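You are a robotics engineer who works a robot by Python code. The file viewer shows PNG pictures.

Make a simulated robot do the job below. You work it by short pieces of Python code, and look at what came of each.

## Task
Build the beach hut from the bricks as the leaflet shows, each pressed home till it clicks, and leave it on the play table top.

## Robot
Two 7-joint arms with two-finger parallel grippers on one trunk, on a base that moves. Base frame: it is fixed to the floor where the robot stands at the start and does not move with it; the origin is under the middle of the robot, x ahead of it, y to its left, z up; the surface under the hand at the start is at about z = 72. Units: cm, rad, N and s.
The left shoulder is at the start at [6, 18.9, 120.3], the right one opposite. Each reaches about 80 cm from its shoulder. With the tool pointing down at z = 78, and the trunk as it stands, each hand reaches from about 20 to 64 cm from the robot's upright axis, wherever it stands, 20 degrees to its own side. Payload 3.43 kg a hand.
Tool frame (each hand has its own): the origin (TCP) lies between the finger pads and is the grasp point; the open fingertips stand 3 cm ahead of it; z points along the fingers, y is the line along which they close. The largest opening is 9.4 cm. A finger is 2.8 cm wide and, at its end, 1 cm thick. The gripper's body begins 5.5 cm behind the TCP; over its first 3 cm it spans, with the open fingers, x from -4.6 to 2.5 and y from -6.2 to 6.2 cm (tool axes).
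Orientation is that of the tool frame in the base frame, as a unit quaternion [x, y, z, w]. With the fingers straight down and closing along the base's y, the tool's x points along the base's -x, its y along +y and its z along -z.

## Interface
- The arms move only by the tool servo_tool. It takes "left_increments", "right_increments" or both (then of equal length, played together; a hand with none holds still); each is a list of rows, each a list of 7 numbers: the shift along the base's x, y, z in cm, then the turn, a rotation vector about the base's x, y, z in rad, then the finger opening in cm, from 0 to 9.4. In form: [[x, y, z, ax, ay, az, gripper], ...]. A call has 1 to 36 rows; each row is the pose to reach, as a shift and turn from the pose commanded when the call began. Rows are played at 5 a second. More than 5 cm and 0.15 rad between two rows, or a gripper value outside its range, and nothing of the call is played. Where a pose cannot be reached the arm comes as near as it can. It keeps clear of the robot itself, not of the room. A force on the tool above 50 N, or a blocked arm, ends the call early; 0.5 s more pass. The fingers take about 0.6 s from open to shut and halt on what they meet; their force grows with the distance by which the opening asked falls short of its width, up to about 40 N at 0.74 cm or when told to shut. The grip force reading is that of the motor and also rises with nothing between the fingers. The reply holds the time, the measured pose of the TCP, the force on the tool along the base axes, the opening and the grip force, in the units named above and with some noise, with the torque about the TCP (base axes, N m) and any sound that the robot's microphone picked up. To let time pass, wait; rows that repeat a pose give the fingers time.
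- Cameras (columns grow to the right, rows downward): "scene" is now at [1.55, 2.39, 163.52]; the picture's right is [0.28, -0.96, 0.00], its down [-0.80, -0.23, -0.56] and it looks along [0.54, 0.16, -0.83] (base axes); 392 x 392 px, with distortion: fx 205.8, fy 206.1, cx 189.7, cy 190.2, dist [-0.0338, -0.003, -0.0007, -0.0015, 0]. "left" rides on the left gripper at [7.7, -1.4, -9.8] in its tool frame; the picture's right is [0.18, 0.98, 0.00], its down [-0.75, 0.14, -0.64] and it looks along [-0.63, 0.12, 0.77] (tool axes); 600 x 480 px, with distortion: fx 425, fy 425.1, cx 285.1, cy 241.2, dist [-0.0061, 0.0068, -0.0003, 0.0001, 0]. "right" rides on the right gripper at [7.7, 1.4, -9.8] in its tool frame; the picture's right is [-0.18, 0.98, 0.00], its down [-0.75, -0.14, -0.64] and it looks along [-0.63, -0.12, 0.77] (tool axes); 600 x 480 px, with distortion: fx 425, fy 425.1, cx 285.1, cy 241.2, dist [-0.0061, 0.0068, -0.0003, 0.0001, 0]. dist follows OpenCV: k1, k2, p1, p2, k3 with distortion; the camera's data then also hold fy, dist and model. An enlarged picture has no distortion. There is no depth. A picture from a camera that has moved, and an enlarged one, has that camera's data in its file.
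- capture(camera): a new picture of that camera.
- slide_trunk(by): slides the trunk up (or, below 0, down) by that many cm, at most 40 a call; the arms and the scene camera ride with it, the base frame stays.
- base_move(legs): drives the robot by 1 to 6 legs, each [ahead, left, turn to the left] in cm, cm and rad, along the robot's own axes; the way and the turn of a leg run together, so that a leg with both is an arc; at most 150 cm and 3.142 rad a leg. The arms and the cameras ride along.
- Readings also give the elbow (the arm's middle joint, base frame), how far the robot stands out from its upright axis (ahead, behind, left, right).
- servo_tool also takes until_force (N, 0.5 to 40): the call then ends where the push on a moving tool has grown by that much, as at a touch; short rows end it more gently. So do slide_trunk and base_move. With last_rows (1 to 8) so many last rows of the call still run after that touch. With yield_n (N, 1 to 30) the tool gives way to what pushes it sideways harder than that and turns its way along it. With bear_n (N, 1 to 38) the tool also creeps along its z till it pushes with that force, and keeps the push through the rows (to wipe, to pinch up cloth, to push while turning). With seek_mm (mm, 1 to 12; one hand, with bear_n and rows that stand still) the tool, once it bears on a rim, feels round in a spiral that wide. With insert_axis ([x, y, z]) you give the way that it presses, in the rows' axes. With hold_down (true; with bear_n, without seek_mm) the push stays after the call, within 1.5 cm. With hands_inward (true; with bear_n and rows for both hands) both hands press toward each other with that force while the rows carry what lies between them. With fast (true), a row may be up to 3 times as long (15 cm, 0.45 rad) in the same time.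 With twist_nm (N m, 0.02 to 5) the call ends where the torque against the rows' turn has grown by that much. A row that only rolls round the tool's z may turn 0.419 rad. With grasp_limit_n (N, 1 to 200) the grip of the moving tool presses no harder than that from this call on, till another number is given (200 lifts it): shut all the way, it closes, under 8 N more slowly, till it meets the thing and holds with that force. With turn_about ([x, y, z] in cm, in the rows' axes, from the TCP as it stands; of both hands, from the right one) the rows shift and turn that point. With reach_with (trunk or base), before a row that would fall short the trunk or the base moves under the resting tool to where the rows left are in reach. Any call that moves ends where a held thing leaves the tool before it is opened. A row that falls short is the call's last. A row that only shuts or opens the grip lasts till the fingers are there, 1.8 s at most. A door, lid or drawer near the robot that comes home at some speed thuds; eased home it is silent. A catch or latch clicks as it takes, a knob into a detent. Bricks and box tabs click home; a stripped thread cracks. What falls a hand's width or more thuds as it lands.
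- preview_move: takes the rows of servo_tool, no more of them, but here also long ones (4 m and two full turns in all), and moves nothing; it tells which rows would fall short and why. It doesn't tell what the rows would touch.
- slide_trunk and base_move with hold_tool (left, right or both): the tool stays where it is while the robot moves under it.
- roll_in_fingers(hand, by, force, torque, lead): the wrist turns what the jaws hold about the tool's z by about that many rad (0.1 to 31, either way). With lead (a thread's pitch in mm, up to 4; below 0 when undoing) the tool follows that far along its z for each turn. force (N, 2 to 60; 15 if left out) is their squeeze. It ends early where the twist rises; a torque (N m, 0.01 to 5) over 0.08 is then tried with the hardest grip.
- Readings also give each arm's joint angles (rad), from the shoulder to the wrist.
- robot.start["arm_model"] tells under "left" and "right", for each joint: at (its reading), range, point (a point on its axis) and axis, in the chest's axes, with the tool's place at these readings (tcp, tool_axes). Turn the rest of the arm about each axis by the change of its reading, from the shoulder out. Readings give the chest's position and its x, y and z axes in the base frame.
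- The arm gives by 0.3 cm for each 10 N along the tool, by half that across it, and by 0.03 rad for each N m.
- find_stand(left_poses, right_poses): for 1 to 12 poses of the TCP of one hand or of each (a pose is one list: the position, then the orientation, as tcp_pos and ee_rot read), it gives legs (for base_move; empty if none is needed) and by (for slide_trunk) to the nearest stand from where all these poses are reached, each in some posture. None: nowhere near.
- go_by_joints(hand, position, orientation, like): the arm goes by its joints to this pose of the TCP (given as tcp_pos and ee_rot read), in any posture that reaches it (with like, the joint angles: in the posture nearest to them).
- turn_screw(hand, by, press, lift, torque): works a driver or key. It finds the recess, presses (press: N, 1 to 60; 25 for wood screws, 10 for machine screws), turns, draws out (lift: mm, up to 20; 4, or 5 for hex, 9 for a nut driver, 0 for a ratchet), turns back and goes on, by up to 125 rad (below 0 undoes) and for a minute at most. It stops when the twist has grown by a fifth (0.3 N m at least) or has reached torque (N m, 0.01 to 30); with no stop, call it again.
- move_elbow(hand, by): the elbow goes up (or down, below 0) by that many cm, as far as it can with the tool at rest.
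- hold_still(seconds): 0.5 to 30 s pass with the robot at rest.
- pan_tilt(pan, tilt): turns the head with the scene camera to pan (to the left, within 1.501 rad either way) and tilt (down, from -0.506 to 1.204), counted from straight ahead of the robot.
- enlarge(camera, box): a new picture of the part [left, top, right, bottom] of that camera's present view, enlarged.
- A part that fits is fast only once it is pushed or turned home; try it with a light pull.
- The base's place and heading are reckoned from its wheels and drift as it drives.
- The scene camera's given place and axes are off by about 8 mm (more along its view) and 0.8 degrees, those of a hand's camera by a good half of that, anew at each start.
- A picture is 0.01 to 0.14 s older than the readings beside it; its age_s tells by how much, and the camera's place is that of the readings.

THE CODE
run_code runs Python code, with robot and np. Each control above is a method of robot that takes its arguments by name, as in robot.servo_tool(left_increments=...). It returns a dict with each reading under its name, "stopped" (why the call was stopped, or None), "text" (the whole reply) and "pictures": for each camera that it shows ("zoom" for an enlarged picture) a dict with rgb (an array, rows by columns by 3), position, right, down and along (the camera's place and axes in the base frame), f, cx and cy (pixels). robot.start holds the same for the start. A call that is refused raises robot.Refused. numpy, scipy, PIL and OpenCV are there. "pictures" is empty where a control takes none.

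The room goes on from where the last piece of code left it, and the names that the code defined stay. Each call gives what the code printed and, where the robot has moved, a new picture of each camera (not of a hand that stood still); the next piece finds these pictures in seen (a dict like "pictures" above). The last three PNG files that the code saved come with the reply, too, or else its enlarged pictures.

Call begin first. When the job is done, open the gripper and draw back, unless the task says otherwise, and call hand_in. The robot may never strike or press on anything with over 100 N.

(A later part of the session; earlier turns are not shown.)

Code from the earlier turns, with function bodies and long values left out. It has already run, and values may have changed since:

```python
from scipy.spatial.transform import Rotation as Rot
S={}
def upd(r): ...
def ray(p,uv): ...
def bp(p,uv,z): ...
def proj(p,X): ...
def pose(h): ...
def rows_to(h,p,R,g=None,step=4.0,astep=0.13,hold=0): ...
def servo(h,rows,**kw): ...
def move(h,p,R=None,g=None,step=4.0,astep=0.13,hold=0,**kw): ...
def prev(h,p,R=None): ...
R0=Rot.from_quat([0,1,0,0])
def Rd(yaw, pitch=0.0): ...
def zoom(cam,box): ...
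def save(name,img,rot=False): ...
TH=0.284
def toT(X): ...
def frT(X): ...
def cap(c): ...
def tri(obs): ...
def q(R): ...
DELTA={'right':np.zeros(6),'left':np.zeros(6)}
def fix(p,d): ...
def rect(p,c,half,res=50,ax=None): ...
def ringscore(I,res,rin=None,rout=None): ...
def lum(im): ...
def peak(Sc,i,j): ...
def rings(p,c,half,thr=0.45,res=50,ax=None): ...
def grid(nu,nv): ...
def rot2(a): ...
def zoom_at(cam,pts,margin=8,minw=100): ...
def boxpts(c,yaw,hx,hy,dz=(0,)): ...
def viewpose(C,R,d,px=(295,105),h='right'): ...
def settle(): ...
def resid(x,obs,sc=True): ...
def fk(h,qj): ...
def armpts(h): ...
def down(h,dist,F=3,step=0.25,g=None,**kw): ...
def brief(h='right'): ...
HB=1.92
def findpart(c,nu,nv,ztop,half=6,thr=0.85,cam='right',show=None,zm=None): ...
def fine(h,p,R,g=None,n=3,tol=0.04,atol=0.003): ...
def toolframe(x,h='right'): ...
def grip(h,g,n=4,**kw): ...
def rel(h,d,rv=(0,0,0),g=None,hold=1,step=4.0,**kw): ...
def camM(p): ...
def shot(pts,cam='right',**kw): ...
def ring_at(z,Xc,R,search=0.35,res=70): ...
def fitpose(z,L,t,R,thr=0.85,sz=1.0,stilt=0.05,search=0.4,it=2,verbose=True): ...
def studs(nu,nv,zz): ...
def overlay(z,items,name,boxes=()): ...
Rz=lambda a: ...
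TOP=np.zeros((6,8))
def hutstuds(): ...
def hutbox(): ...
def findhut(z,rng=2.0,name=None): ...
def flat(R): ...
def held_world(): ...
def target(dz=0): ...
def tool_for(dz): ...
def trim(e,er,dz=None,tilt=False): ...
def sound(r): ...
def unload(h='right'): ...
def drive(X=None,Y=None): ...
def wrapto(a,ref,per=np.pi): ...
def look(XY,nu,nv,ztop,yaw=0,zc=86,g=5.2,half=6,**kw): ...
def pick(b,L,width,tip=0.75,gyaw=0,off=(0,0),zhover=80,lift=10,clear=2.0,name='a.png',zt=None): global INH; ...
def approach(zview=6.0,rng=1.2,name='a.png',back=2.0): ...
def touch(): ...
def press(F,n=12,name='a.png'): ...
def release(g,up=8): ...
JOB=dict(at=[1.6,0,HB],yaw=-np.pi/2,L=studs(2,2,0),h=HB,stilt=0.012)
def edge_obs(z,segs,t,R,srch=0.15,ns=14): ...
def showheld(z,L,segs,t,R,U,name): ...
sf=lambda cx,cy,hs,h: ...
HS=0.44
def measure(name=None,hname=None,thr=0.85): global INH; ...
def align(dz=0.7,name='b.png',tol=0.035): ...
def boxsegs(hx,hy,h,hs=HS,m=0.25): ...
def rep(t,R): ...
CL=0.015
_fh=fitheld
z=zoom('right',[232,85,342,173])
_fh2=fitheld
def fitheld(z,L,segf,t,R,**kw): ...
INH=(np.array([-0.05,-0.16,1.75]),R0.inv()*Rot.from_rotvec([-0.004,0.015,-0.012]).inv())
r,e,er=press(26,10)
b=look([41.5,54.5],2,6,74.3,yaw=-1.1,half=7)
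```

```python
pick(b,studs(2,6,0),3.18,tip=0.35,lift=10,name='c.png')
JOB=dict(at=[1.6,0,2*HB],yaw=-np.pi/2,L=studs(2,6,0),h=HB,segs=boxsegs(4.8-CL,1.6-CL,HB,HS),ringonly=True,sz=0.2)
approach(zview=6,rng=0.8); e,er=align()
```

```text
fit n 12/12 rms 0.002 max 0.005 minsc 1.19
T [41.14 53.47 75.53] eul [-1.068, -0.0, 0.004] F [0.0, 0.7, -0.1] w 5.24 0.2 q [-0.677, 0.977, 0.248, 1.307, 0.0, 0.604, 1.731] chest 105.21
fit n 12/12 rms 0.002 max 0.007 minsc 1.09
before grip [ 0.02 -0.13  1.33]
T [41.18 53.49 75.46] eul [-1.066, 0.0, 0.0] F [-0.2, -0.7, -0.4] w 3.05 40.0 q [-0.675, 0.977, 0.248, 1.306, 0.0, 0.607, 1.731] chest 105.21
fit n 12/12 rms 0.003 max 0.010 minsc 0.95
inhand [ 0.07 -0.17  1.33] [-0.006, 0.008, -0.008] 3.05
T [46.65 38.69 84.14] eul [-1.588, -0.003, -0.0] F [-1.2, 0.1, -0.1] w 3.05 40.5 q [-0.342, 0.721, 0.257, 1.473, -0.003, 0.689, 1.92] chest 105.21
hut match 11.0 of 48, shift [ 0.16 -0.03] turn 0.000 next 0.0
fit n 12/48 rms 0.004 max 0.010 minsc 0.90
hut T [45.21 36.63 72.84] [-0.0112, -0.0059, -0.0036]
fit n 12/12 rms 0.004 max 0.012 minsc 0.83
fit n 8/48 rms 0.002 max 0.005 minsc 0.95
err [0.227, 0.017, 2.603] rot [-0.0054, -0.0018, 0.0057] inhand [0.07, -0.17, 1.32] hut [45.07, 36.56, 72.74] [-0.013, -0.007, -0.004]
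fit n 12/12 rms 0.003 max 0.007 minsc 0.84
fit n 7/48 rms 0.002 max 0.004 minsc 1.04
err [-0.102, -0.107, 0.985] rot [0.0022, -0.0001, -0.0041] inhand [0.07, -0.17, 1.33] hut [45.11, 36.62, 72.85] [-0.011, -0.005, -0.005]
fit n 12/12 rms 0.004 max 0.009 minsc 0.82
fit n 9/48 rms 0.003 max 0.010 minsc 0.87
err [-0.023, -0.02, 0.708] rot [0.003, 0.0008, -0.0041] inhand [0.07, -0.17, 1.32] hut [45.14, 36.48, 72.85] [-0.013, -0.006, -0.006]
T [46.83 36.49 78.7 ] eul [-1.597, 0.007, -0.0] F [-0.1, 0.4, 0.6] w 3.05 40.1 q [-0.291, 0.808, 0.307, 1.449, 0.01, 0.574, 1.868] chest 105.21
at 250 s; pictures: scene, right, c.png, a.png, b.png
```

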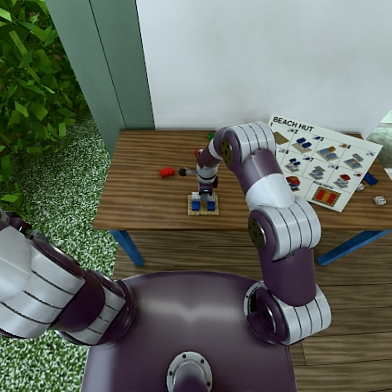

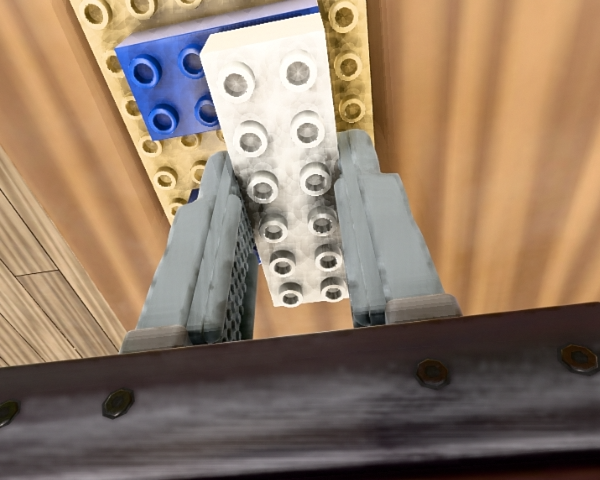

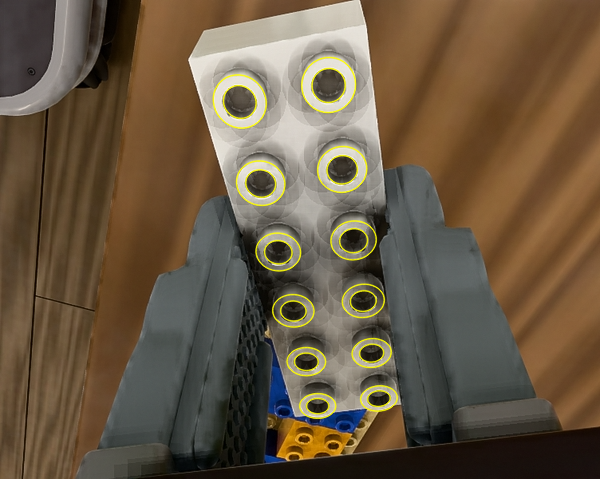

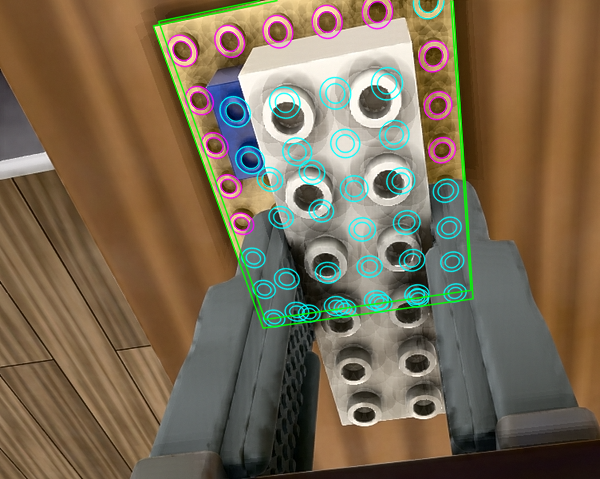

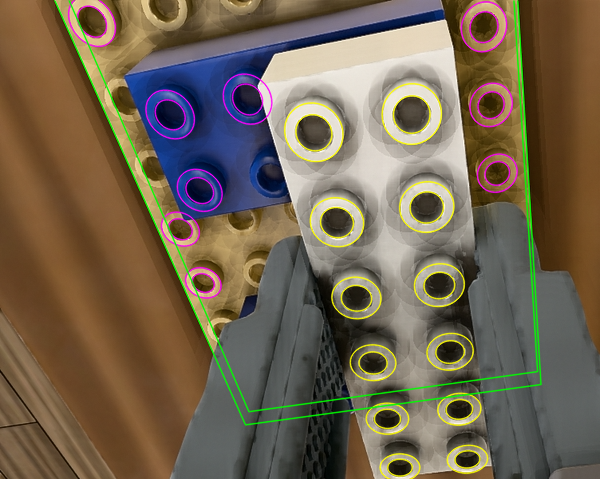

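```python
e,er=touch(); assert np.hypot(e[0],e[1])<0.1
r,e,er=press(15,6); assert np.hypot(e[0],e[1])<0.1 and e[2]<0.38
r,e,er=press(38,14)
```

```text
STOPPED: stopped in row 8 (right hand): the force on the tool changed by as much as was asked; the commanded pose now lies on the row's line, as far along as the tool got
fit n 12/12 rms 0.004 max 0.011 minsc 0.81
fit n 8/48 rms 0.002 max 0.005 minsc 0.95
err [-0.004, -0.01, 0.349] rot [0.0028, 0.0004, 0.0001] inhand [0.07, -0.17, 1.33] hut [45.23, 36.55, 72.87] [-0.016, -0.006, -0.006]
press 15 []
T [46.74 36.43 78.38] eul [-1.598, 0.003, 0.0] F [-0.9, -1.9, 12.9] w 3.05 39.7 q [-0.29, 0.822, 0.309, 1.44, 0.005, 0.569, 1.869] chest 105.21
fit n 12/12 rms 0.005 max 0.014 minsc 0.78
fit n 8/48 rms 0.001 max 0.003 minsc 0.95
err [-0.003, -0.008, 0.312] rot [0.0006, -0.0019, 0.0004] inhand [0.07, -0.17, 1.33] hut [45.12, 36.48, 72.8] [-0.018, -0.008, -0.006]
press 38 ['heard: click']
T [46.97 36.42 78.04] eul [-1.595, 0.0, 0.007] F [-3.3, -4.7, 39.2] w 3.05 40.2 q [-0.291, 0.84, 0.307, 1.424, 0.0, 0.569, 1.873] chest 105.28
fit n 12/12 rms 0.005 max 0.013 minsc 0.81
fit n 8/48 rms 0.003 max 0.006 minsc 0.89
err [-0.004, -0.007, 0.005] rot [-0.0037, -0.004, 0.0001] inhand [0.08, -0.17, 1.33] hut [45.06, 36.53, 72.94] [-0.018, -0.006, -0.005]
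at 257 s; pictures: scene, right, left, a.png
```

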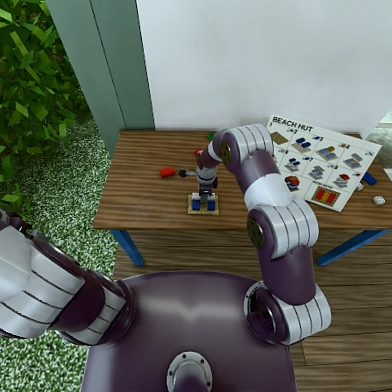

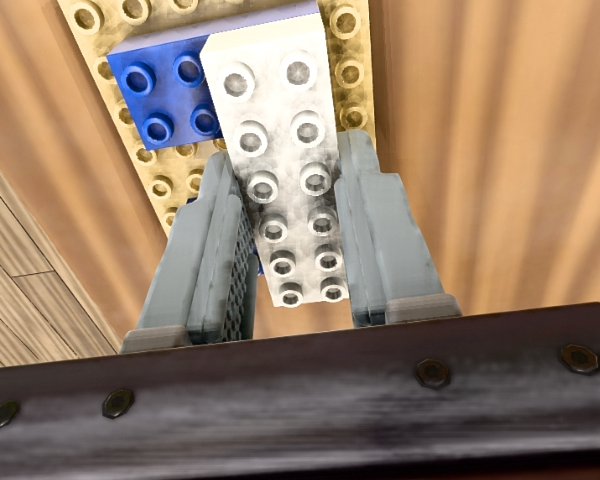

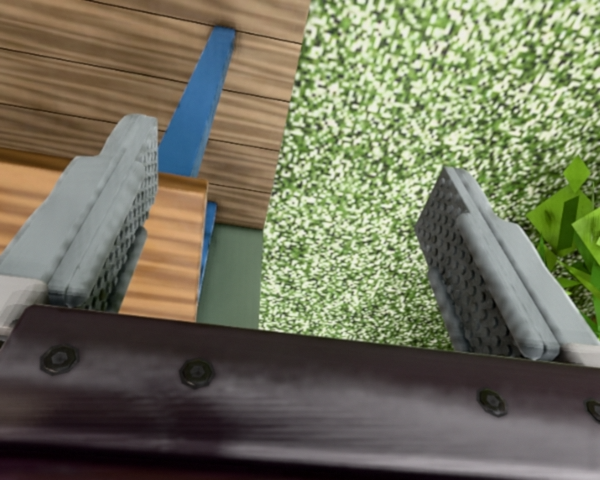

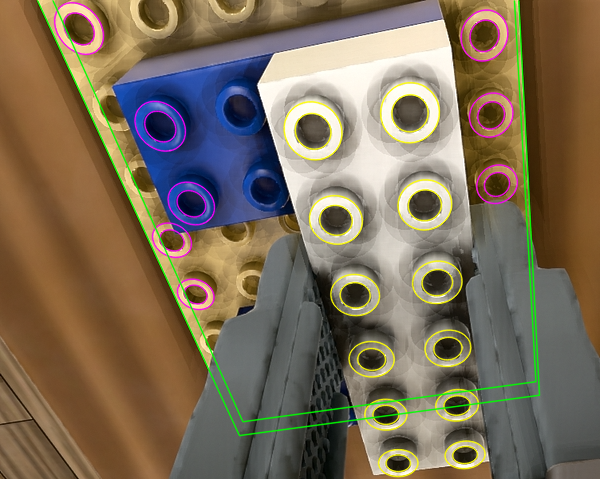

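```python
release(4.2,up=10); TOP[3:5,1:7]=2*HB
def robT(): x,y,hd=S['robot x, y, heading']; return toT([x,y,0])
def travel(): 
    move('right',frT(robT()+[33,-19,95]),Rd(TH)); brief()
move('right',frT([43,36,89]),Rd(TH)); settle(); z=shot(hutbox(),margin=15); findhut(z,rng=0.7,name='c.png')
travel(); print(S['stands out'])
drive(Y=-28)
```

```text
unloaded 5.32
hut match 34.8 of 48, shift [0.03 0.02] turn 0.000 next 0.0
fit n 35/48 rms 0.004 max 0.014 minsc 0.90
hut T [45.11 36.56 72.9 ] [-0.0153, -0.0063, 0.0081]
T [30.45 23.54 95.03] eul [0.003, 0.002, -0.002] F [-0.2, 0.6, 1.0] w 4.2 0.1 q [0.0, -0.035, 0.36, 2.168, -0.005, 0.649, -0.01] chest 105.28
[37.6, 25.8, 50.5, 25.9]
robot T [ -1.65 -26.91] hd 0.263 []
at 274 s; pictures: scene, right, left, c.png
```

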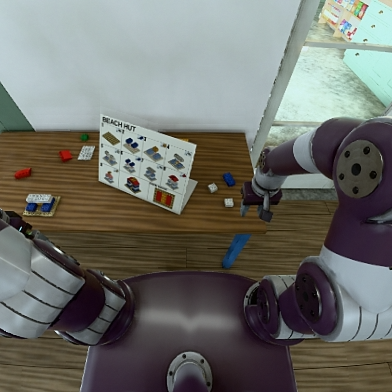

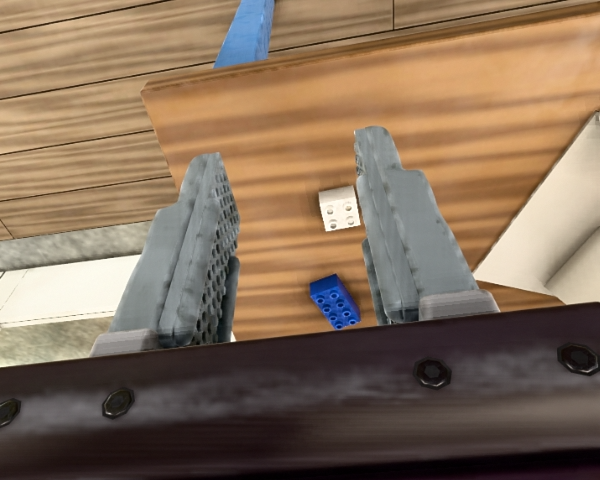

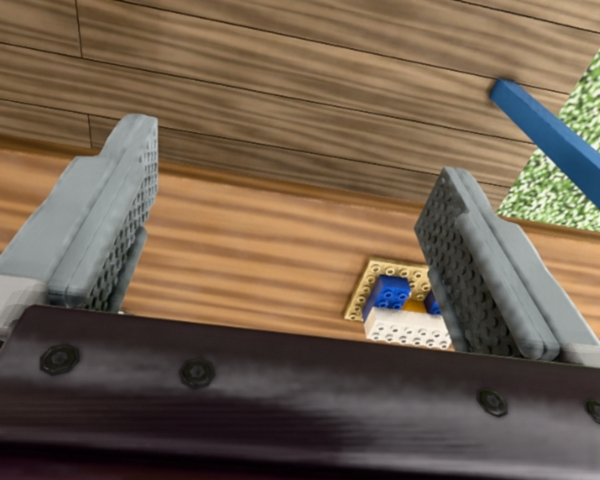

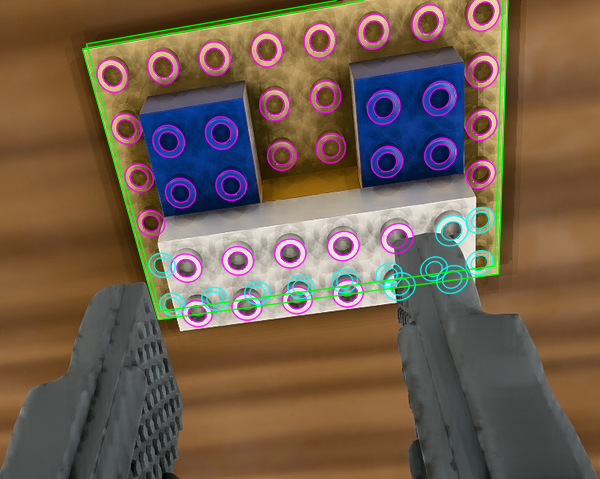

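```python
pr=fix(seen['right'],DELTA['right']); print(toT(bp(pr,[[340,212],[335,303]],74.2)),toT(bp(pr,[[473,275],[598,112],[560,296]],72.05)))
Zs=zoom('scene',[90,100,260,270]); save('b.png',Zs['rgb'])
b=look([47,-43],2,2,74.3,yaw=0,half=5)
```

```text
[[ 45.48 -44.27  74.2 ]
 [ 57.17 -45.91  74.2 ]] [[ 57.82 -31.04  72.05]
 [ 40.96 -23.1   72.05]
 [ 62.93 -21.15  72.05]]
T [ 45.26 -42.84  85.82] eul [-0.003, 0.002, 0.0] F [-0.5, -0.6, 0.5] w 5.22 0.1 q [-0.084, 0.539, 0.351, 1.621, 0.002, 0.634, 0.068] chest 105.26
part: n 4 / 4 rings 4 T [ 46.04 -44.42  74.19] yaw-TH -1.509 rms 0.004 sc 1.46
at 276 s; pictures: scene, right, b.png, a.png
```

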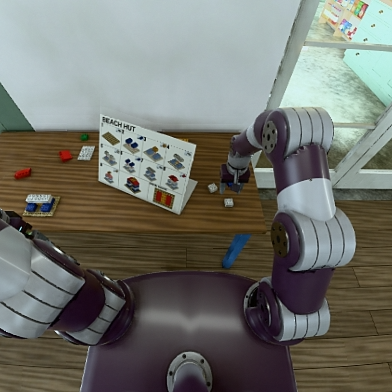

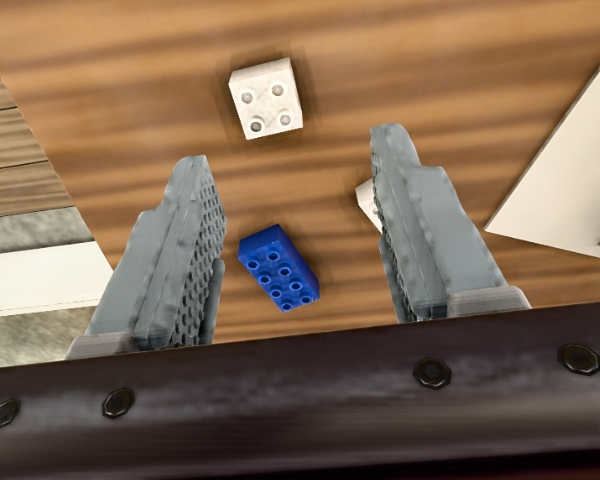

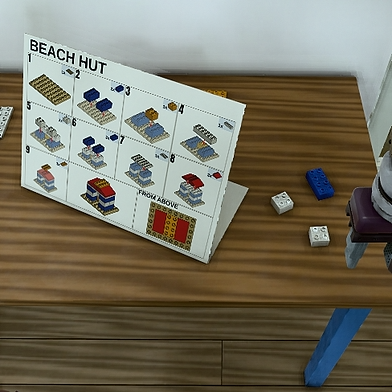

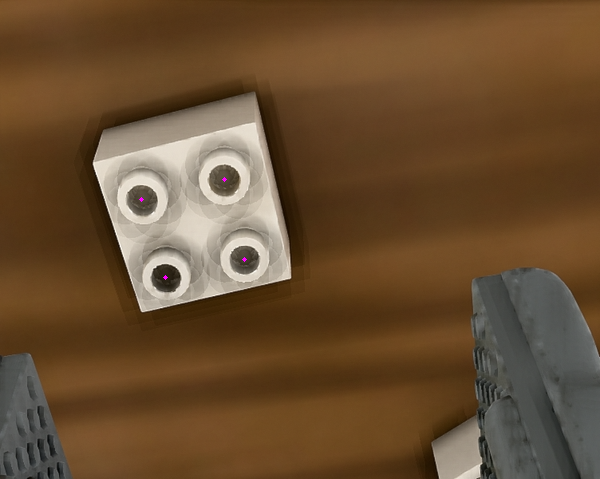

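```python
b[3]=wrapto(b[3],TH,np.pi/2)
pick(b,studs(2,2,0),3.18,tip=0.5,off=(-0.25,0),clear=1.8,lift=12,name='c.png')
travel(); drive(X=-2,Y=43)
JOB=dict(at=[-1.6,3.2,2*HB],yaw=0,L=studs(2,2,0),h=HB,segs=boxsegs(1.6-CL,1.6-CL,HB,HS))
move('right',frT([40,38,90]),Rd(TH)); settle(); z=shot(hutbox(),margin=35); findhut(z,rng=3,name='a.png')
```

```text
fit n 4/4 rms 0.003 max 0.005 minsc 0.98
T [ 45.79 -44.4   75.42] eul [0.058, 0.001, 0.006] F [0.2, 0.1, 0.0] w 4.98 0.0 q [-0.045, 0.775, 0.426, 1.497, 0.017, 0.442, -0.045] chest 105.26
too few [0.85 1.02 0.91 0.83]
before grip [-0.22 -0.21  1.47]
T [ 45.96 -44.23  75.64] eul [0.056, 0.003, 0.007] F [0.6, 0.8, 0.6] w 3.01 39.5 q [-0.045, 0.777, 0.426, 1.496, 0.014, 0.445, -0.042] chest 105.26
too few [0.78 0.76 0.74 0.83]
inhand [-0.28 -0.25  1.4 ] [0.005, 0.009, -0.005] 3.01
T [ 31.27 -45.76  95.29] eul [0.003, -0.01, -0.003] F [-0.2, -0.3, 0.4] w 3.01 39.9 q [-0.012, -0.049, 0.387, 2.14, -0.005, 0.654, -0.003] chest 105.27
robot T [-2.3  43.87] hd 0.261 []
hut match 23.0 of 48, shift [ 0.34 -0.46] turn -0.015 next 15.0
fit n 23/48 rms 0.004 max 0.018 minsc 0.89
hut T [45.31 36.02 72.9 ] [-0.0289, -0.0039, 0.0062]
at 295 s; pictures: scene, right, left, c.png, a.png
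```

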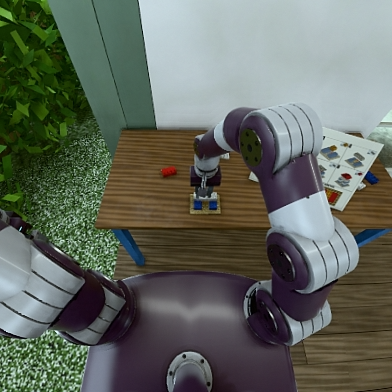

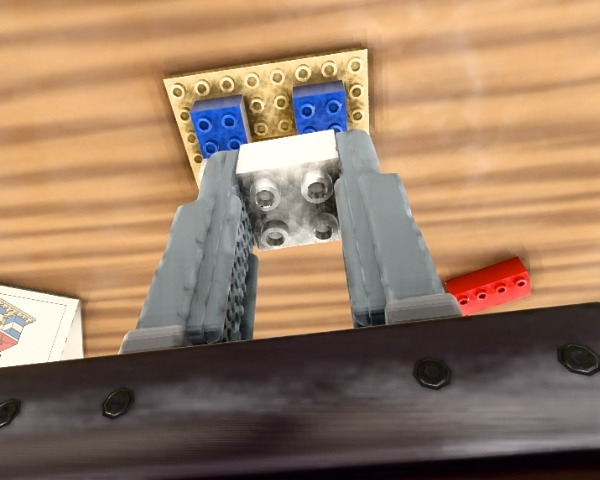

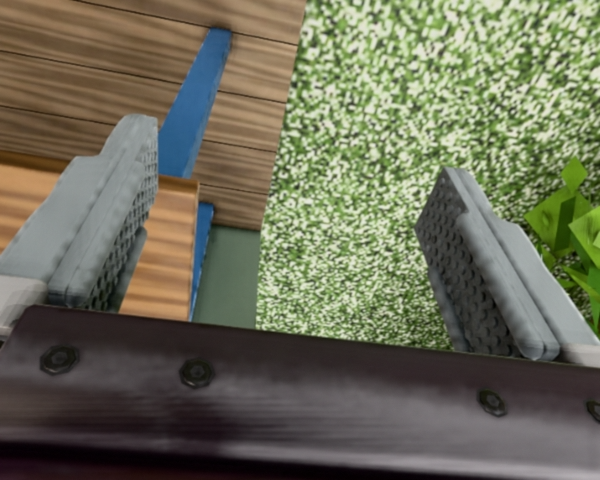

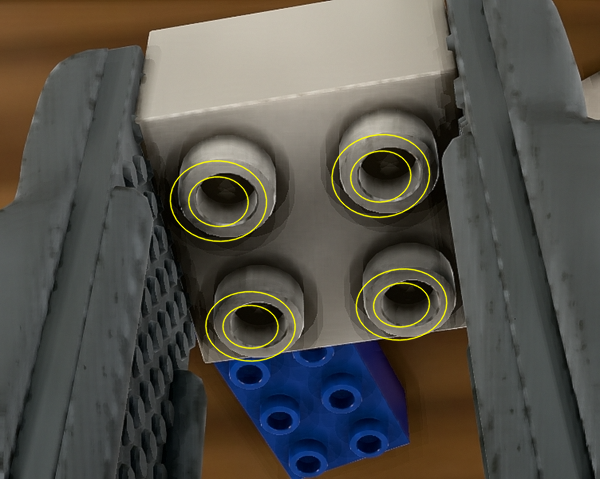

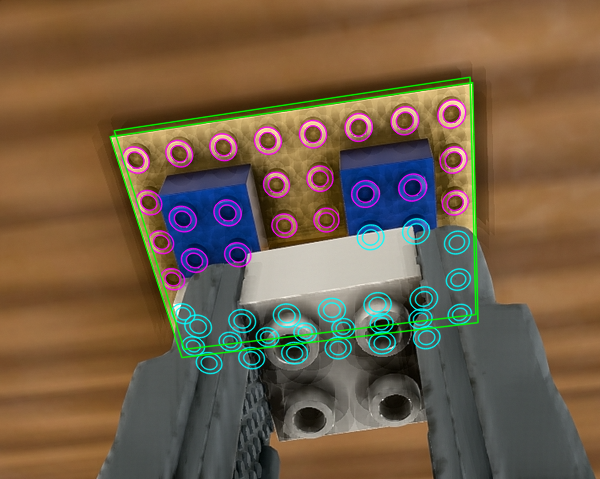

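```python
def heldcheck(name='c.png'):
    global INH
    th,Rh=held_world(); L=JOB['L']; segs=JOB['segs']
    zh=shot(th+Rh.apply(np.r_[np.array(segs,float).reshape(-1,3),L+[.6,.6,0],L-[.6,.6,0]]),margin=15)
    def rep(t,R): print('   top',np.round(zh['Rt'].inv().apply(t-zh['pt']),3).tolist(),'bottom',np.round(zh['Rt'].inv().apply(t+R.apply([0,0,-JOB['h']-HS])-zh['pt']),3).tolist(),np.round((R.inv()*zh['Rt']*R0.inv()).as_rotvec(),4).tolist())
    t,R,ok=fitpose(zh,L,th,flat(Rh),stilt=0.01,thr=0.55); rep(t,R)
    t,R,U=_fh(zh,L,lambda:segs,t,R,thr=0.55,stilt=0.015); rep(t,R)
    showheld(zh,L,segs,t,R,U,name); INH=(zh['Rt'].inv().apply(t-zh['pt']),zh['Rt'].inv()*R)
heldcheck()
```

```text
fit n 4/4 rms 0.007 max 0.012 minsc 0.71
   top [-0.32, -0.173, 1.48] bottom [-0.396, -0.15, 3.839] [-0.0094, 0.0322, -0.0179]
held: rings 4 edge med [0.001, 0.001, 0.0, -0.0] ring rms 0.013 []
   top [-0.248, -0.158, 1.381] bottom [-0.304, -0.158, 3.74] [0.0004, 0.0236, -0.0055]
at 295 s; pictures: c.png
```

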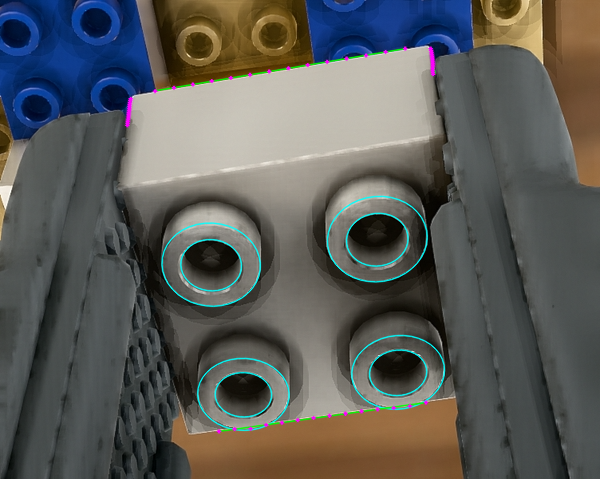

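```python
INH=(np.array([-0.28,-0.165,1.43]),R0.inv()*Rot.from_rotvec([-0.004,0.018,-0.009]).inv())
_fh3=fitheld
def fitheld(z,L,segf,t,R,**kw):
    if JOB.get('freeze'):
        o=[ring_at(z,w,R,0.2) for w in t+R.apply(L)]; d=np.array([a[0] for a in o])-(t+R.apply(L)); ok=np.array([a[1] for a in o])>0.55
        if ok.any(): print('  ring drift',np.round(R.inv().apply(d[ok].mean(0))[:2],3).tolist(),ok.sum())
        return t,R,np.zeros((0,2))
    return _fh3(z,L,segf,t,R,**kw)
JOB['freeze']=True
def align2(off,dz=0.7,name='b.png',tol=0.035):
    at=list(JOB['at']); JOB['at']=[at[0]+off[0],at[1]+off[1],at[2]]
    p,R=tool_for(4.5); move('right',p,R,step=2); settle(); measure()
    p,R=tool_for(2.7); move('right',p,R,step=1); settle(); e,er=measure()
    if np.hypot(e[0],e[1])>0.07: trim(e,er,2.6); e,er=measure()
    r=rel('right',[0,0,dz+0.1-e[2]],step=0.3,until_force=3); JOB['at']=at; assert not r['stopped']; settle(); e,er=measure(name)
    for i in range(5):
        if np.hypot(e[0],e[1])<tol and abs(er[2])<0.006 and e[2]<dz+0.15: break
        trim(e,er,dz); e,er=measure(name)
    brief(); return e,er
e,er=align2((-0.22,0))
```

```text
ring drift [0.004, -0.003] 4
fit n 20/48 rms 0.003 max 0.011 minsc 0.85
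err [-0.083, -0.064, 4.466] rot [-0.0042, -0.0115, -0.0074] inhand [-0.28, -0.17, 1.43] hut [45.31, 35.88, 72.78] [-0.027, -0.003, 0.009]
  ring drift [0.005, -0.005] 4
fit n 18/48 rms 0.003 max 0.007 minsc 0.95
err [-0.071, -0.12, 2.639] rot [-0.0055, -0.0179, 0.0013] inhand [-0.28, -0.16, 1.43] hut [45.29, 35.96, 72.83] [-0.028, -0.004, 0.01]
  ring drift [0.007, -0.003] 4
fit n 18/48 rms 0.003 max 0.006 minsc 0.99
err [0.006, -0.049, 2.653] rot [-0.0054, -0.0173, 0.0011] inhand [-0.28, -0.16, 1.43] hut [45.45, 35.96, 72.81] [-0.026, -0.006, 0.01]
  ring drift [0.005, -0.004] 4
fit n 18/48 rms 0.004 max 0.012 minsc 1.04
err [-0.141, -0.139, 0.674] rot [-0.0057, -0.0169, 0.0009] inhand [-0.28, -0.16, 1.43] hut [45.32, 36.01, 72.78] [-0.026, -0.004, 0.009]
  ring drift [0.006, -0.004] 4
fit n 20/48 rms 0.006 max 0.028 minsc 0.89
err [-0.054, 0.047, 0.789] rot [-0.0053, -0.0169, 0.0012] inhand [-0.28, -0.16, 1.43] hut [45.34, 35.97, 72.95] [-0.026, -0.006, 0.01]
  ring drift [0.005, -0.002] 4
fit n 20/48 rms 0.006 max 0.034 minsc 0.92
err [0.033, 0.025, 0.661] rot [-0.0054, -0.0167, 0.0012] inhand [-0.28, -0.16, 1.43] hut [45.21, 35.95, 72.79] [-0.026, -0.006, 0.011]
  ring drift [0.007, -0.003] 4
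fit n 19/48 rms 0.003 max 0.008 minsc 1.01
err [-0.046, -0.052, 0.672] rot [-0.0053, -0.0176, 0.0011] inhand [-0.28, -0.16, 1.43] hut [45.44, 36.0, 72.94] [-0.026, -0.006, 0.01]
  ring drift [0.004, -0.005] 4
fit n 20/48 rms 0.006 max 0.034 minsc 1.03
err [0.046, 0.035, 0.679] rot [-0.0057, -0.0167, 0.001] inhand [-0.28, -0.16, 1.43] hut [45.43, 35.97, 72.82] [-0.026, -0.005, 0.011]
  ring drift [0.006, -0.003] 4
fit n 20/48 rms 0.004 max 0.016 minsc 0.93
err [-0.063, 0.018, 0.792] rot [-0.0051, -0.016, 0.0012] inhand [-0.28, -0.16, 1.43] hut [45.39, 35.95, 72.78] [-0.026, -0.006, 0.008]
T [43.47 39.47 79.  ] eul [-0.035, -0.004, -0.0] F [-0.2, -0.2, 0.3] w 3.01 40.4 q [-0.37, 0.703, 0.419, 1.496, -0.002, 0.52, 0.38] chest 105.36
at 308 s; pictures: scene, right, b.png
```

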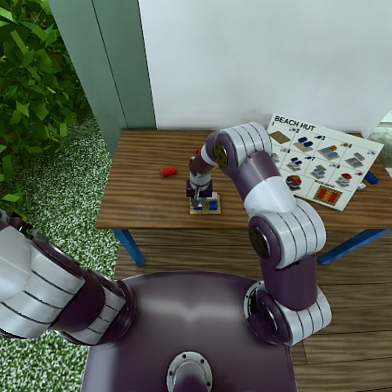

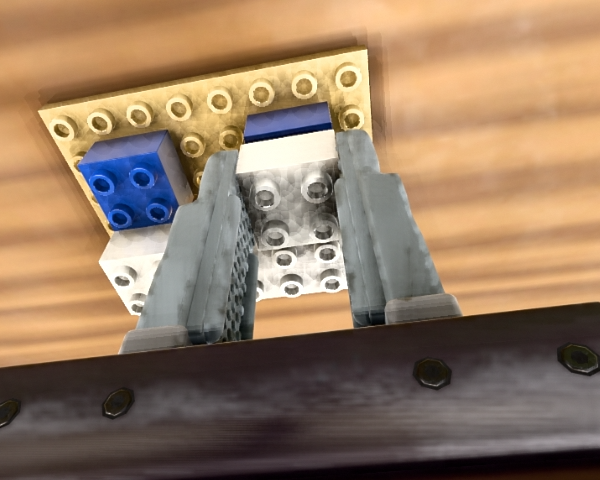

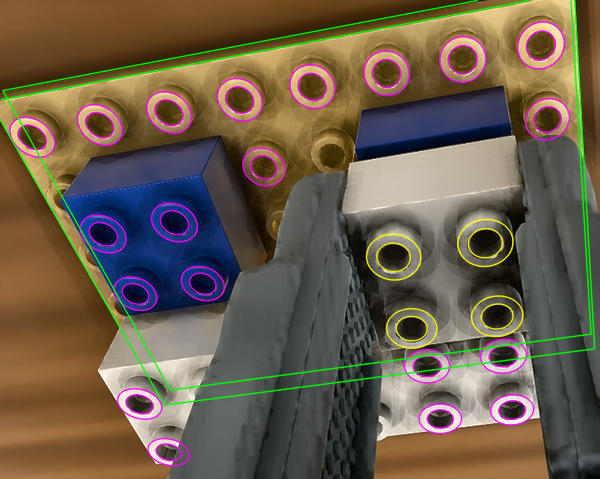

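```python
e,er=touch()
r,e,er=press(7,6)
if e[2]<0.36 and np.hypot(e[0],e[1])<0.12: r,e,er=press(26,10)
```

```text
STOPPED: stopped in row 9 (right hand): the force on the tool changed by as much as was asked; the commanded pose now lies on the row's line, as far along as the tool got
  ring drift [0.006, -0.003] 4
fit n 18/48 rms 0.003 max 0.011 minsc 1.03
err [-0.132, 0.026, 0.332] rot [-0.0056, -0.0171, 0.0016] inhand [-0.28, -0.16, 1.43] hut [45.44, 36.01, 72.83] [-0.027, -0.004, 0.01]
press 7 []
T [43.47 39.49 78.52] eul [-0.033, -0.006, 0.003] F [-0.4, -0.3, 6.8] w 3.01 40.2 q [-0.37, 0.714, 0.422, 1.489, -0.002, 0.51, 0.379] chest 105.36
  ring drift [0.006, -0.004] 4
fit n 19/48 rms 0.003 max 0.009 minsc 0.88
err [-0.128, 0.027, 0.33] rot [-0.0033, -0.018, 0.0022] inhand [-0.28, -0.16, 1.43] hut [45.44, 36.01, 72.83] [-0.027, -0.006, 0.009]
at 312 s; pictures: scene, right, a.png
```

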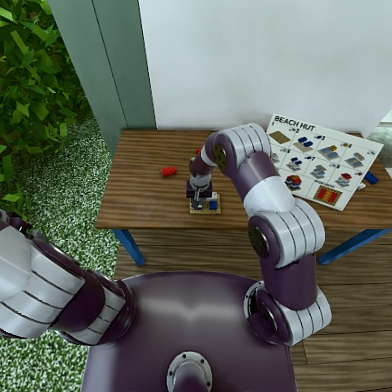

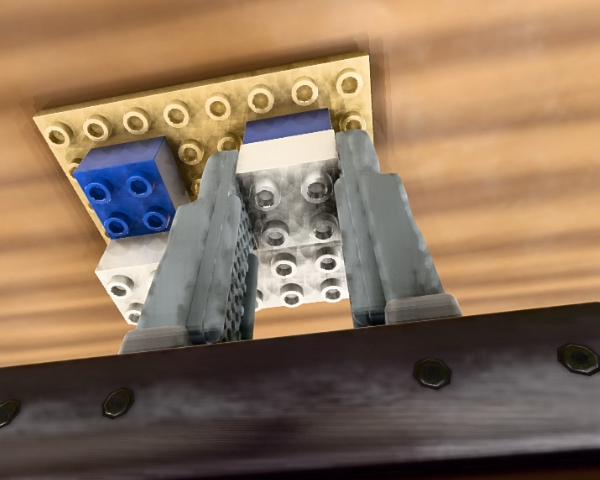

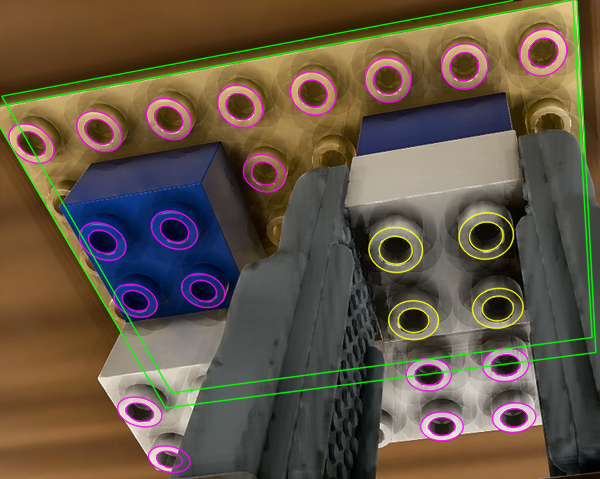

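```python
rel('right',[0,0,0.35],hold=2); settle(); e,er=measure()
trim(e,er); e,er=measure()
r=down('right',0.8,F=4,step=0.06); settle(); e,er=measure()
z=zoom('right',[225,90,355,194]); save('b.png',z['rgb'])
```

```text
ring drift [0.006, -0.002] 4
fit n 19/48 rms 0.003 max 0.012 minsc 0.88
err [-0.138, 0.01, 0.441] rot [-0.0052, -0.0154, 0.0017] inhand [-0.28, -0.16, 1.43] hut [45.34, 36.04, 72.93] [-0.028, -0.008, 0.009]
  ring drift [-0.035, 0.005] 4
fit n 20/48 rms 0.003 max 0.010 minsc 0.94
err [0.055, -0.006, 0.453] rot [-0.0061, -0.0151, -0.0068] inhand [-0.28, -0.16, 1.43] hut [45.42, 35.9, 72.8] [-0.026, -0.006, 0.009]
STOPPED: stopped in row 7 (right hand): the force on the tool changed by as much as was asked; the commanded pose now lies on the row's line, as far along as the tool got
  ring drift [0.006, -0.004] 4
fit n 20/48 rms 0.004 max 0.017 minsc 0.89
err [0.091, -0.007, 0.245] rot [-0.0062, -0.0141, -0.0004] inhand [-0.28, -0.16, 1.43] hut [45.22, 35.97, 72.77] [-0.033, -0.005, 0.01]
at 317 s; pictures: scene, b.png
```

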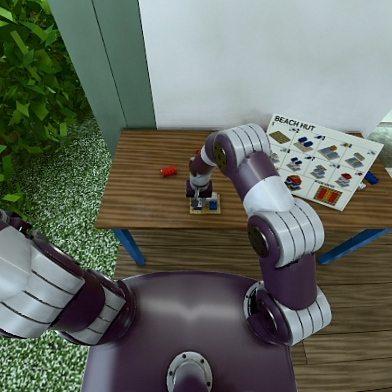

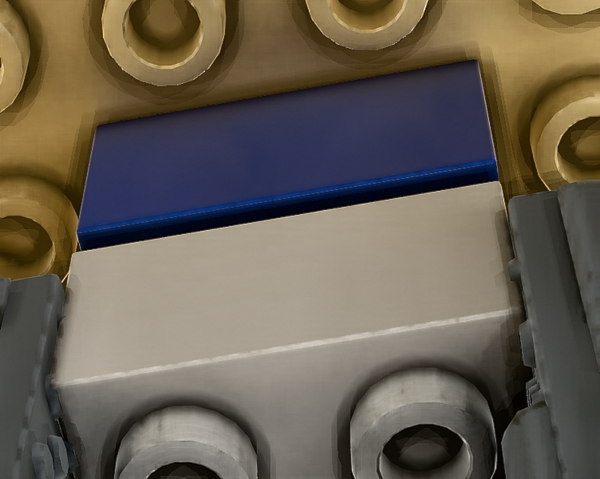

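```python
r,e,er=press(10,6)
r,e,er=press(26,10)
z=zoom('right',[225,90,355,194]); save('b.png',z['rgb'])
```

```text
press 10 []
T [43.52 39.43 78.19] eul [-0.043, -0.006, -0.001] F [-1.5, -1.2, 9.7] w 3.01 40.1 q [-0.37, 0.724, 0.419, 1.478, -0.005, 0.515, 0.389] chest 105.21
  ring drift [0.007, -0.002] 4
fit n 19/48 rms 0.005 max 0.025 minsc 0.90
err [0.091, -0.006, 0.197] rot [-0.0058, -0.018, 0.0003] inhand [-0.28, -0.16, 1.43] hut [45.38, 36.12, 72.97] [-0.034, -0.007, 0.011]
press 26 ['heard: click']
T [43.59 39.54 78.07] eul [-0.041, -0.006, 0.001] F [-1.8, -4.2, 26.3] w 3.01 40.0 q [-0.367, 0.737, 0.419, 1.466, 0.003, 0.515, 0.38] chest 105.2
  ring drift [0.003, -0.005] 4
fit n 19/48 rms 0.005 max 0.019 minsc 0.93
err [0.092, -0.002, -0.081] rot [-0.0024, -0.0161, 0.0003] inhand [-0.28, -0.16, 1.43] hut [45.45, 35.98, 72.8] [-0.032, -0.006, 0.007]
at 321 s; pictures: scene, right, a.png, b.png
```

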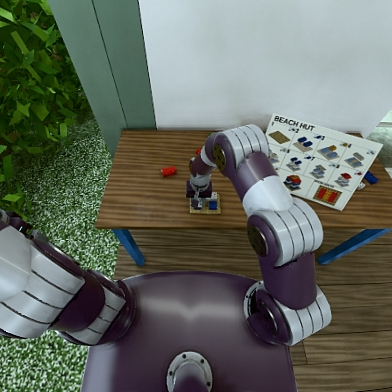

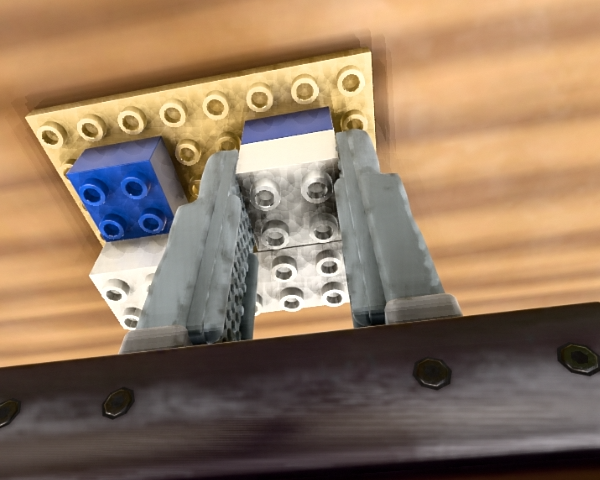

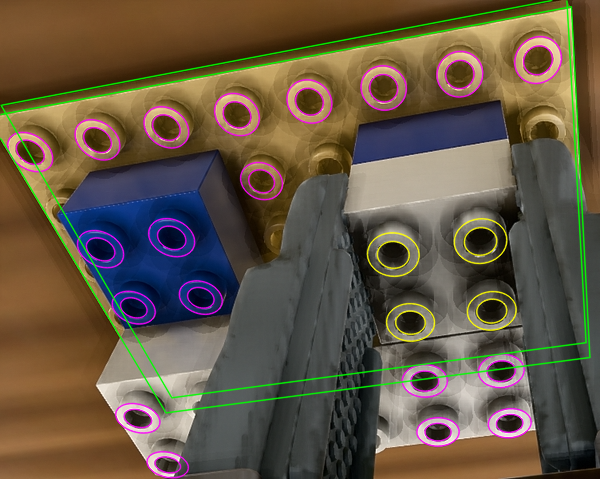

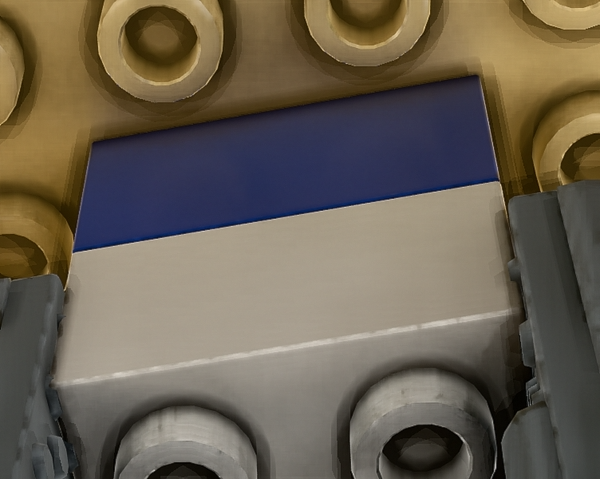

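```python
release(4.2,up=12); TOP[1:3,5:7]=2*HB
travel(); drive(Y=-29); drive(X=4)
b=look([54,-39.5],2,2,74.3,yaw=0.1,half=5,zc=85)
```

```text
unloaded 4.16
T [30.76 24.74 95.11] eul [-0.003, -0.002, 0.002] F [-0.7, -0.7, -0.3] w 4.21 0.1 q [-0.012, -0.052, 0.414, 2.112, 0.003, 0.665, -0.012] chest 105.31
robot T [ -1.9  -27.81] hd 0.259 []
robot T [  3.69 -27.89] hd 0.258 []
T [ 51.96 -39.77  85.01] eul [0.1, 0.004, 0.001] F [-0.7, -0.4, -0.5] w 5.25 0.0 q [-0.187, 0.583, 0.384, 1.511, 0.005, 0.665, 0.058] chest 105.19
part: n 4 / 4 rings 4 T [ 53.33 -38.15  74.24] yaw-TH 0.469 rms 0.003 sc 1.42
at 338 s; pictures: scene, right, left, a.png
```

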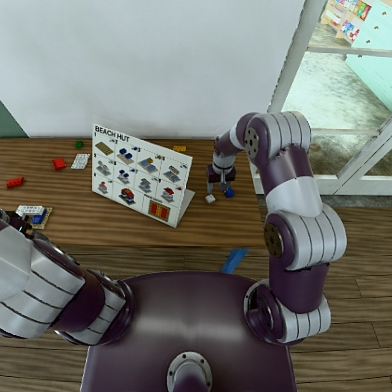

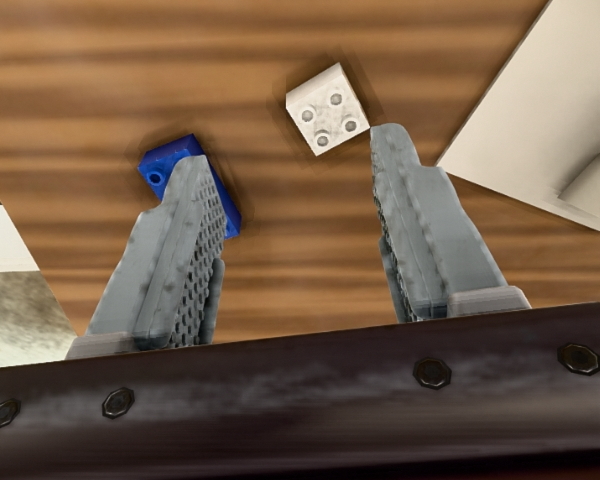

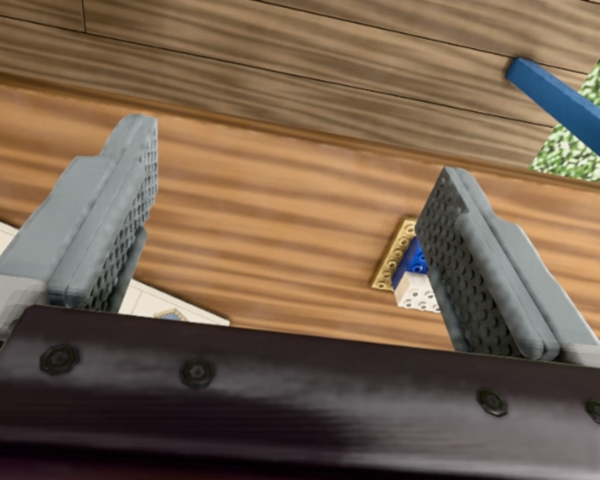

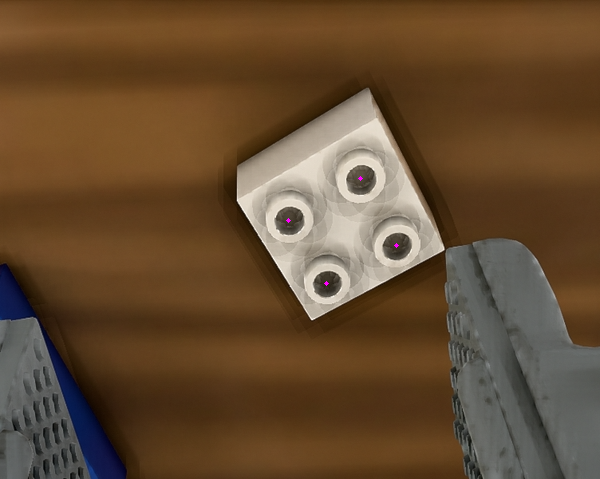

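```python
Zs=zoom('scene',[165,125,265,225]); save('b.png',Zs['rgb'])
pr=fix(seen['right'],DELTA['right']); print(toT(bp(pr,[[437,164],[550,0],[599,232]],72.1)))
print(toT(armpts('right')))
```

```text
[[ 57.47 -31.64  72.1 ]
 [ 49.19 -27.71  72.1 ]
 [ 63.52 -20.02  72.1 ]]
[[  9.33 -46.88  95.22]
 [  9.34 -46.88 105.22]
 [ 17.97 -45.48 118.47]
 [ 32.81 -43.06 124.62]
 [ 40.76 -41.75 119.94]
 [ 51.93 -39.91 105.45]
 [ 51.92 -39.89  98.45]
 [ 51.89 -39.85  84.95]]
at 338 s; pictures: b.png
```

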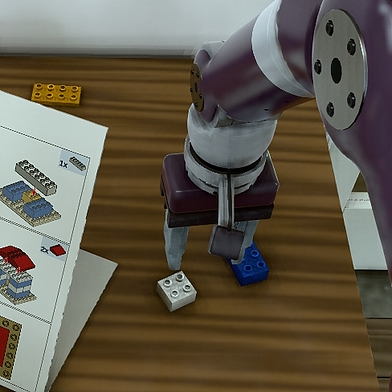

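```python
_fp=fitpose
def fitpose(z,L,t,R,thr=None,**kw):
    return _fp(z,L,t,R,thr=(0.65 if len(L)<=24 else 0.85) if thr is None else thr,**kw)
pick(b,studs(2,2,0),3.18,tip=0.5,off=(-0.25,0),clear=1.6,lift=11,name='c.png')
move('right',frT([42,-44,92]),Rd(TH)); drive(X=-2); travel(); drive(X=-2,Y=43)
JOB=dict(at=[-1.6,-3.2,2*HB],yaw=0,L=studs(2,2,0),h=HB,segs=boxsegs(1.6-CL,1.6-CL,HB,HS))
move('right',frT([40,35,90]),Rd(TH)); settle(); z=shot(hutbox(),margin=35); findhut(z,rng=3,name='a.png')
def heldcheck(name='c.png',stilt=0.006):
    global INH
    th,Rh=held_world(); L=JOB['L']; segs=JOB['segs']
    zh=shot(th+Rh.apply(np.r_[np.array(segs,float).reshape(-1,3),L+[.6,.6,0],L-[.6,.6,0]]),margin=15)
    def rep(t,R): print('   top',np.round(zh['Rt'].inv().apply(t-zh['pt']),3).tolist(),'bottom',np.round(zh['Rt'].inv().apply(t+R.apply([0,0,-JOB['h']-HS])-zh['pt']),3).tolist(),np.round((R.inv()*zh['Rt']*R0.inv()).as_rotvec(),4).tolist())
    t,R,ok=fitpose(zh,L,th,flat(Rh),stilt=0.01,thr=0.55); rep(t,R)
    t,R,U=_fh(zh,L,lambda:segs,t,R,thr=0.55,stilt=stilt); rep(t,R)
    showheld(zh,L,segs,t,R,U,name); INH=(zh['Rt'].inv().apply(t-zh['pt']),zh['Rt'].inv()*R)
heldcheck()
```

```text
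fit n 4/4 rms 0.003 max 0.004 minsc 1.01
T [ 53.15 -38.26  75.5 ] eul [0.47, -0.003, 0.001] F [0.1, 0.6, -0.3] w 4.8 0.1 q [-0.215, 0.827, 0.428, 1.36, 0.003, 0.522, -0.284] chest 105.19
fit n 4/4 rms 0.007 max 0.010 minsc 0.81
before grip [-0.35  0.03  1.27]
T [ 53.19 -38.27  75.56] eul [0.47, 0.001, 0.003] F [-0.1, -0.4, -1.0] w 3.08 39.9 q [-0.215, 0.829, 0.426, 1.358, 0.0, 0.527, -0.283] chest 105.19
fit n 4/4 rms 0.004 max 0.007 minsc 0.66
inhand [-0.53 -0.18  1.45] [-0.018, 0.045, -0.026] 3.08
robot T [ -2.34 -27.71] hd 0.262 []
T [ 30.62 -46.62  95.06] eul [-0.003, -0.004, -0.003] F [-0.8, 0.4, 0.0] w 3.08 39.4 q [-0.03, -0.075, 0.44, 2.11, -0.003, 0.663, 0.009] chest 105.26
robot T [-0.89 43.13] hd 0.256 []
hut match 17.0 of 48, shift [0.99 0.53] turn -0.015 next 13.0
fit n 16/48 rms 0.003 max 0.008 minsc 1.00
hut T [46.57 36.22 72.77] [-0.0455, -0.003, 0.0073]
fit n 4/4 rms 0.009 max 0.021 minsc 0.66
   top [-0.473, -0.17, 1.366] bottom [-0.526, -0.147, 3.725] [-0.0096, 0.0225, -0.0185]
held: rings 4 edge med [0.002, -0.001, 0.004, 0.0] ring rms 0.014 []
   top [-0.425, -0.156, 1.301] bottom [-0.463, -0.151, 3.661] [-0.002, 0.0161, -0.0093]
at 358 s; pictures: scene, right, left, a.png, c.png
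```

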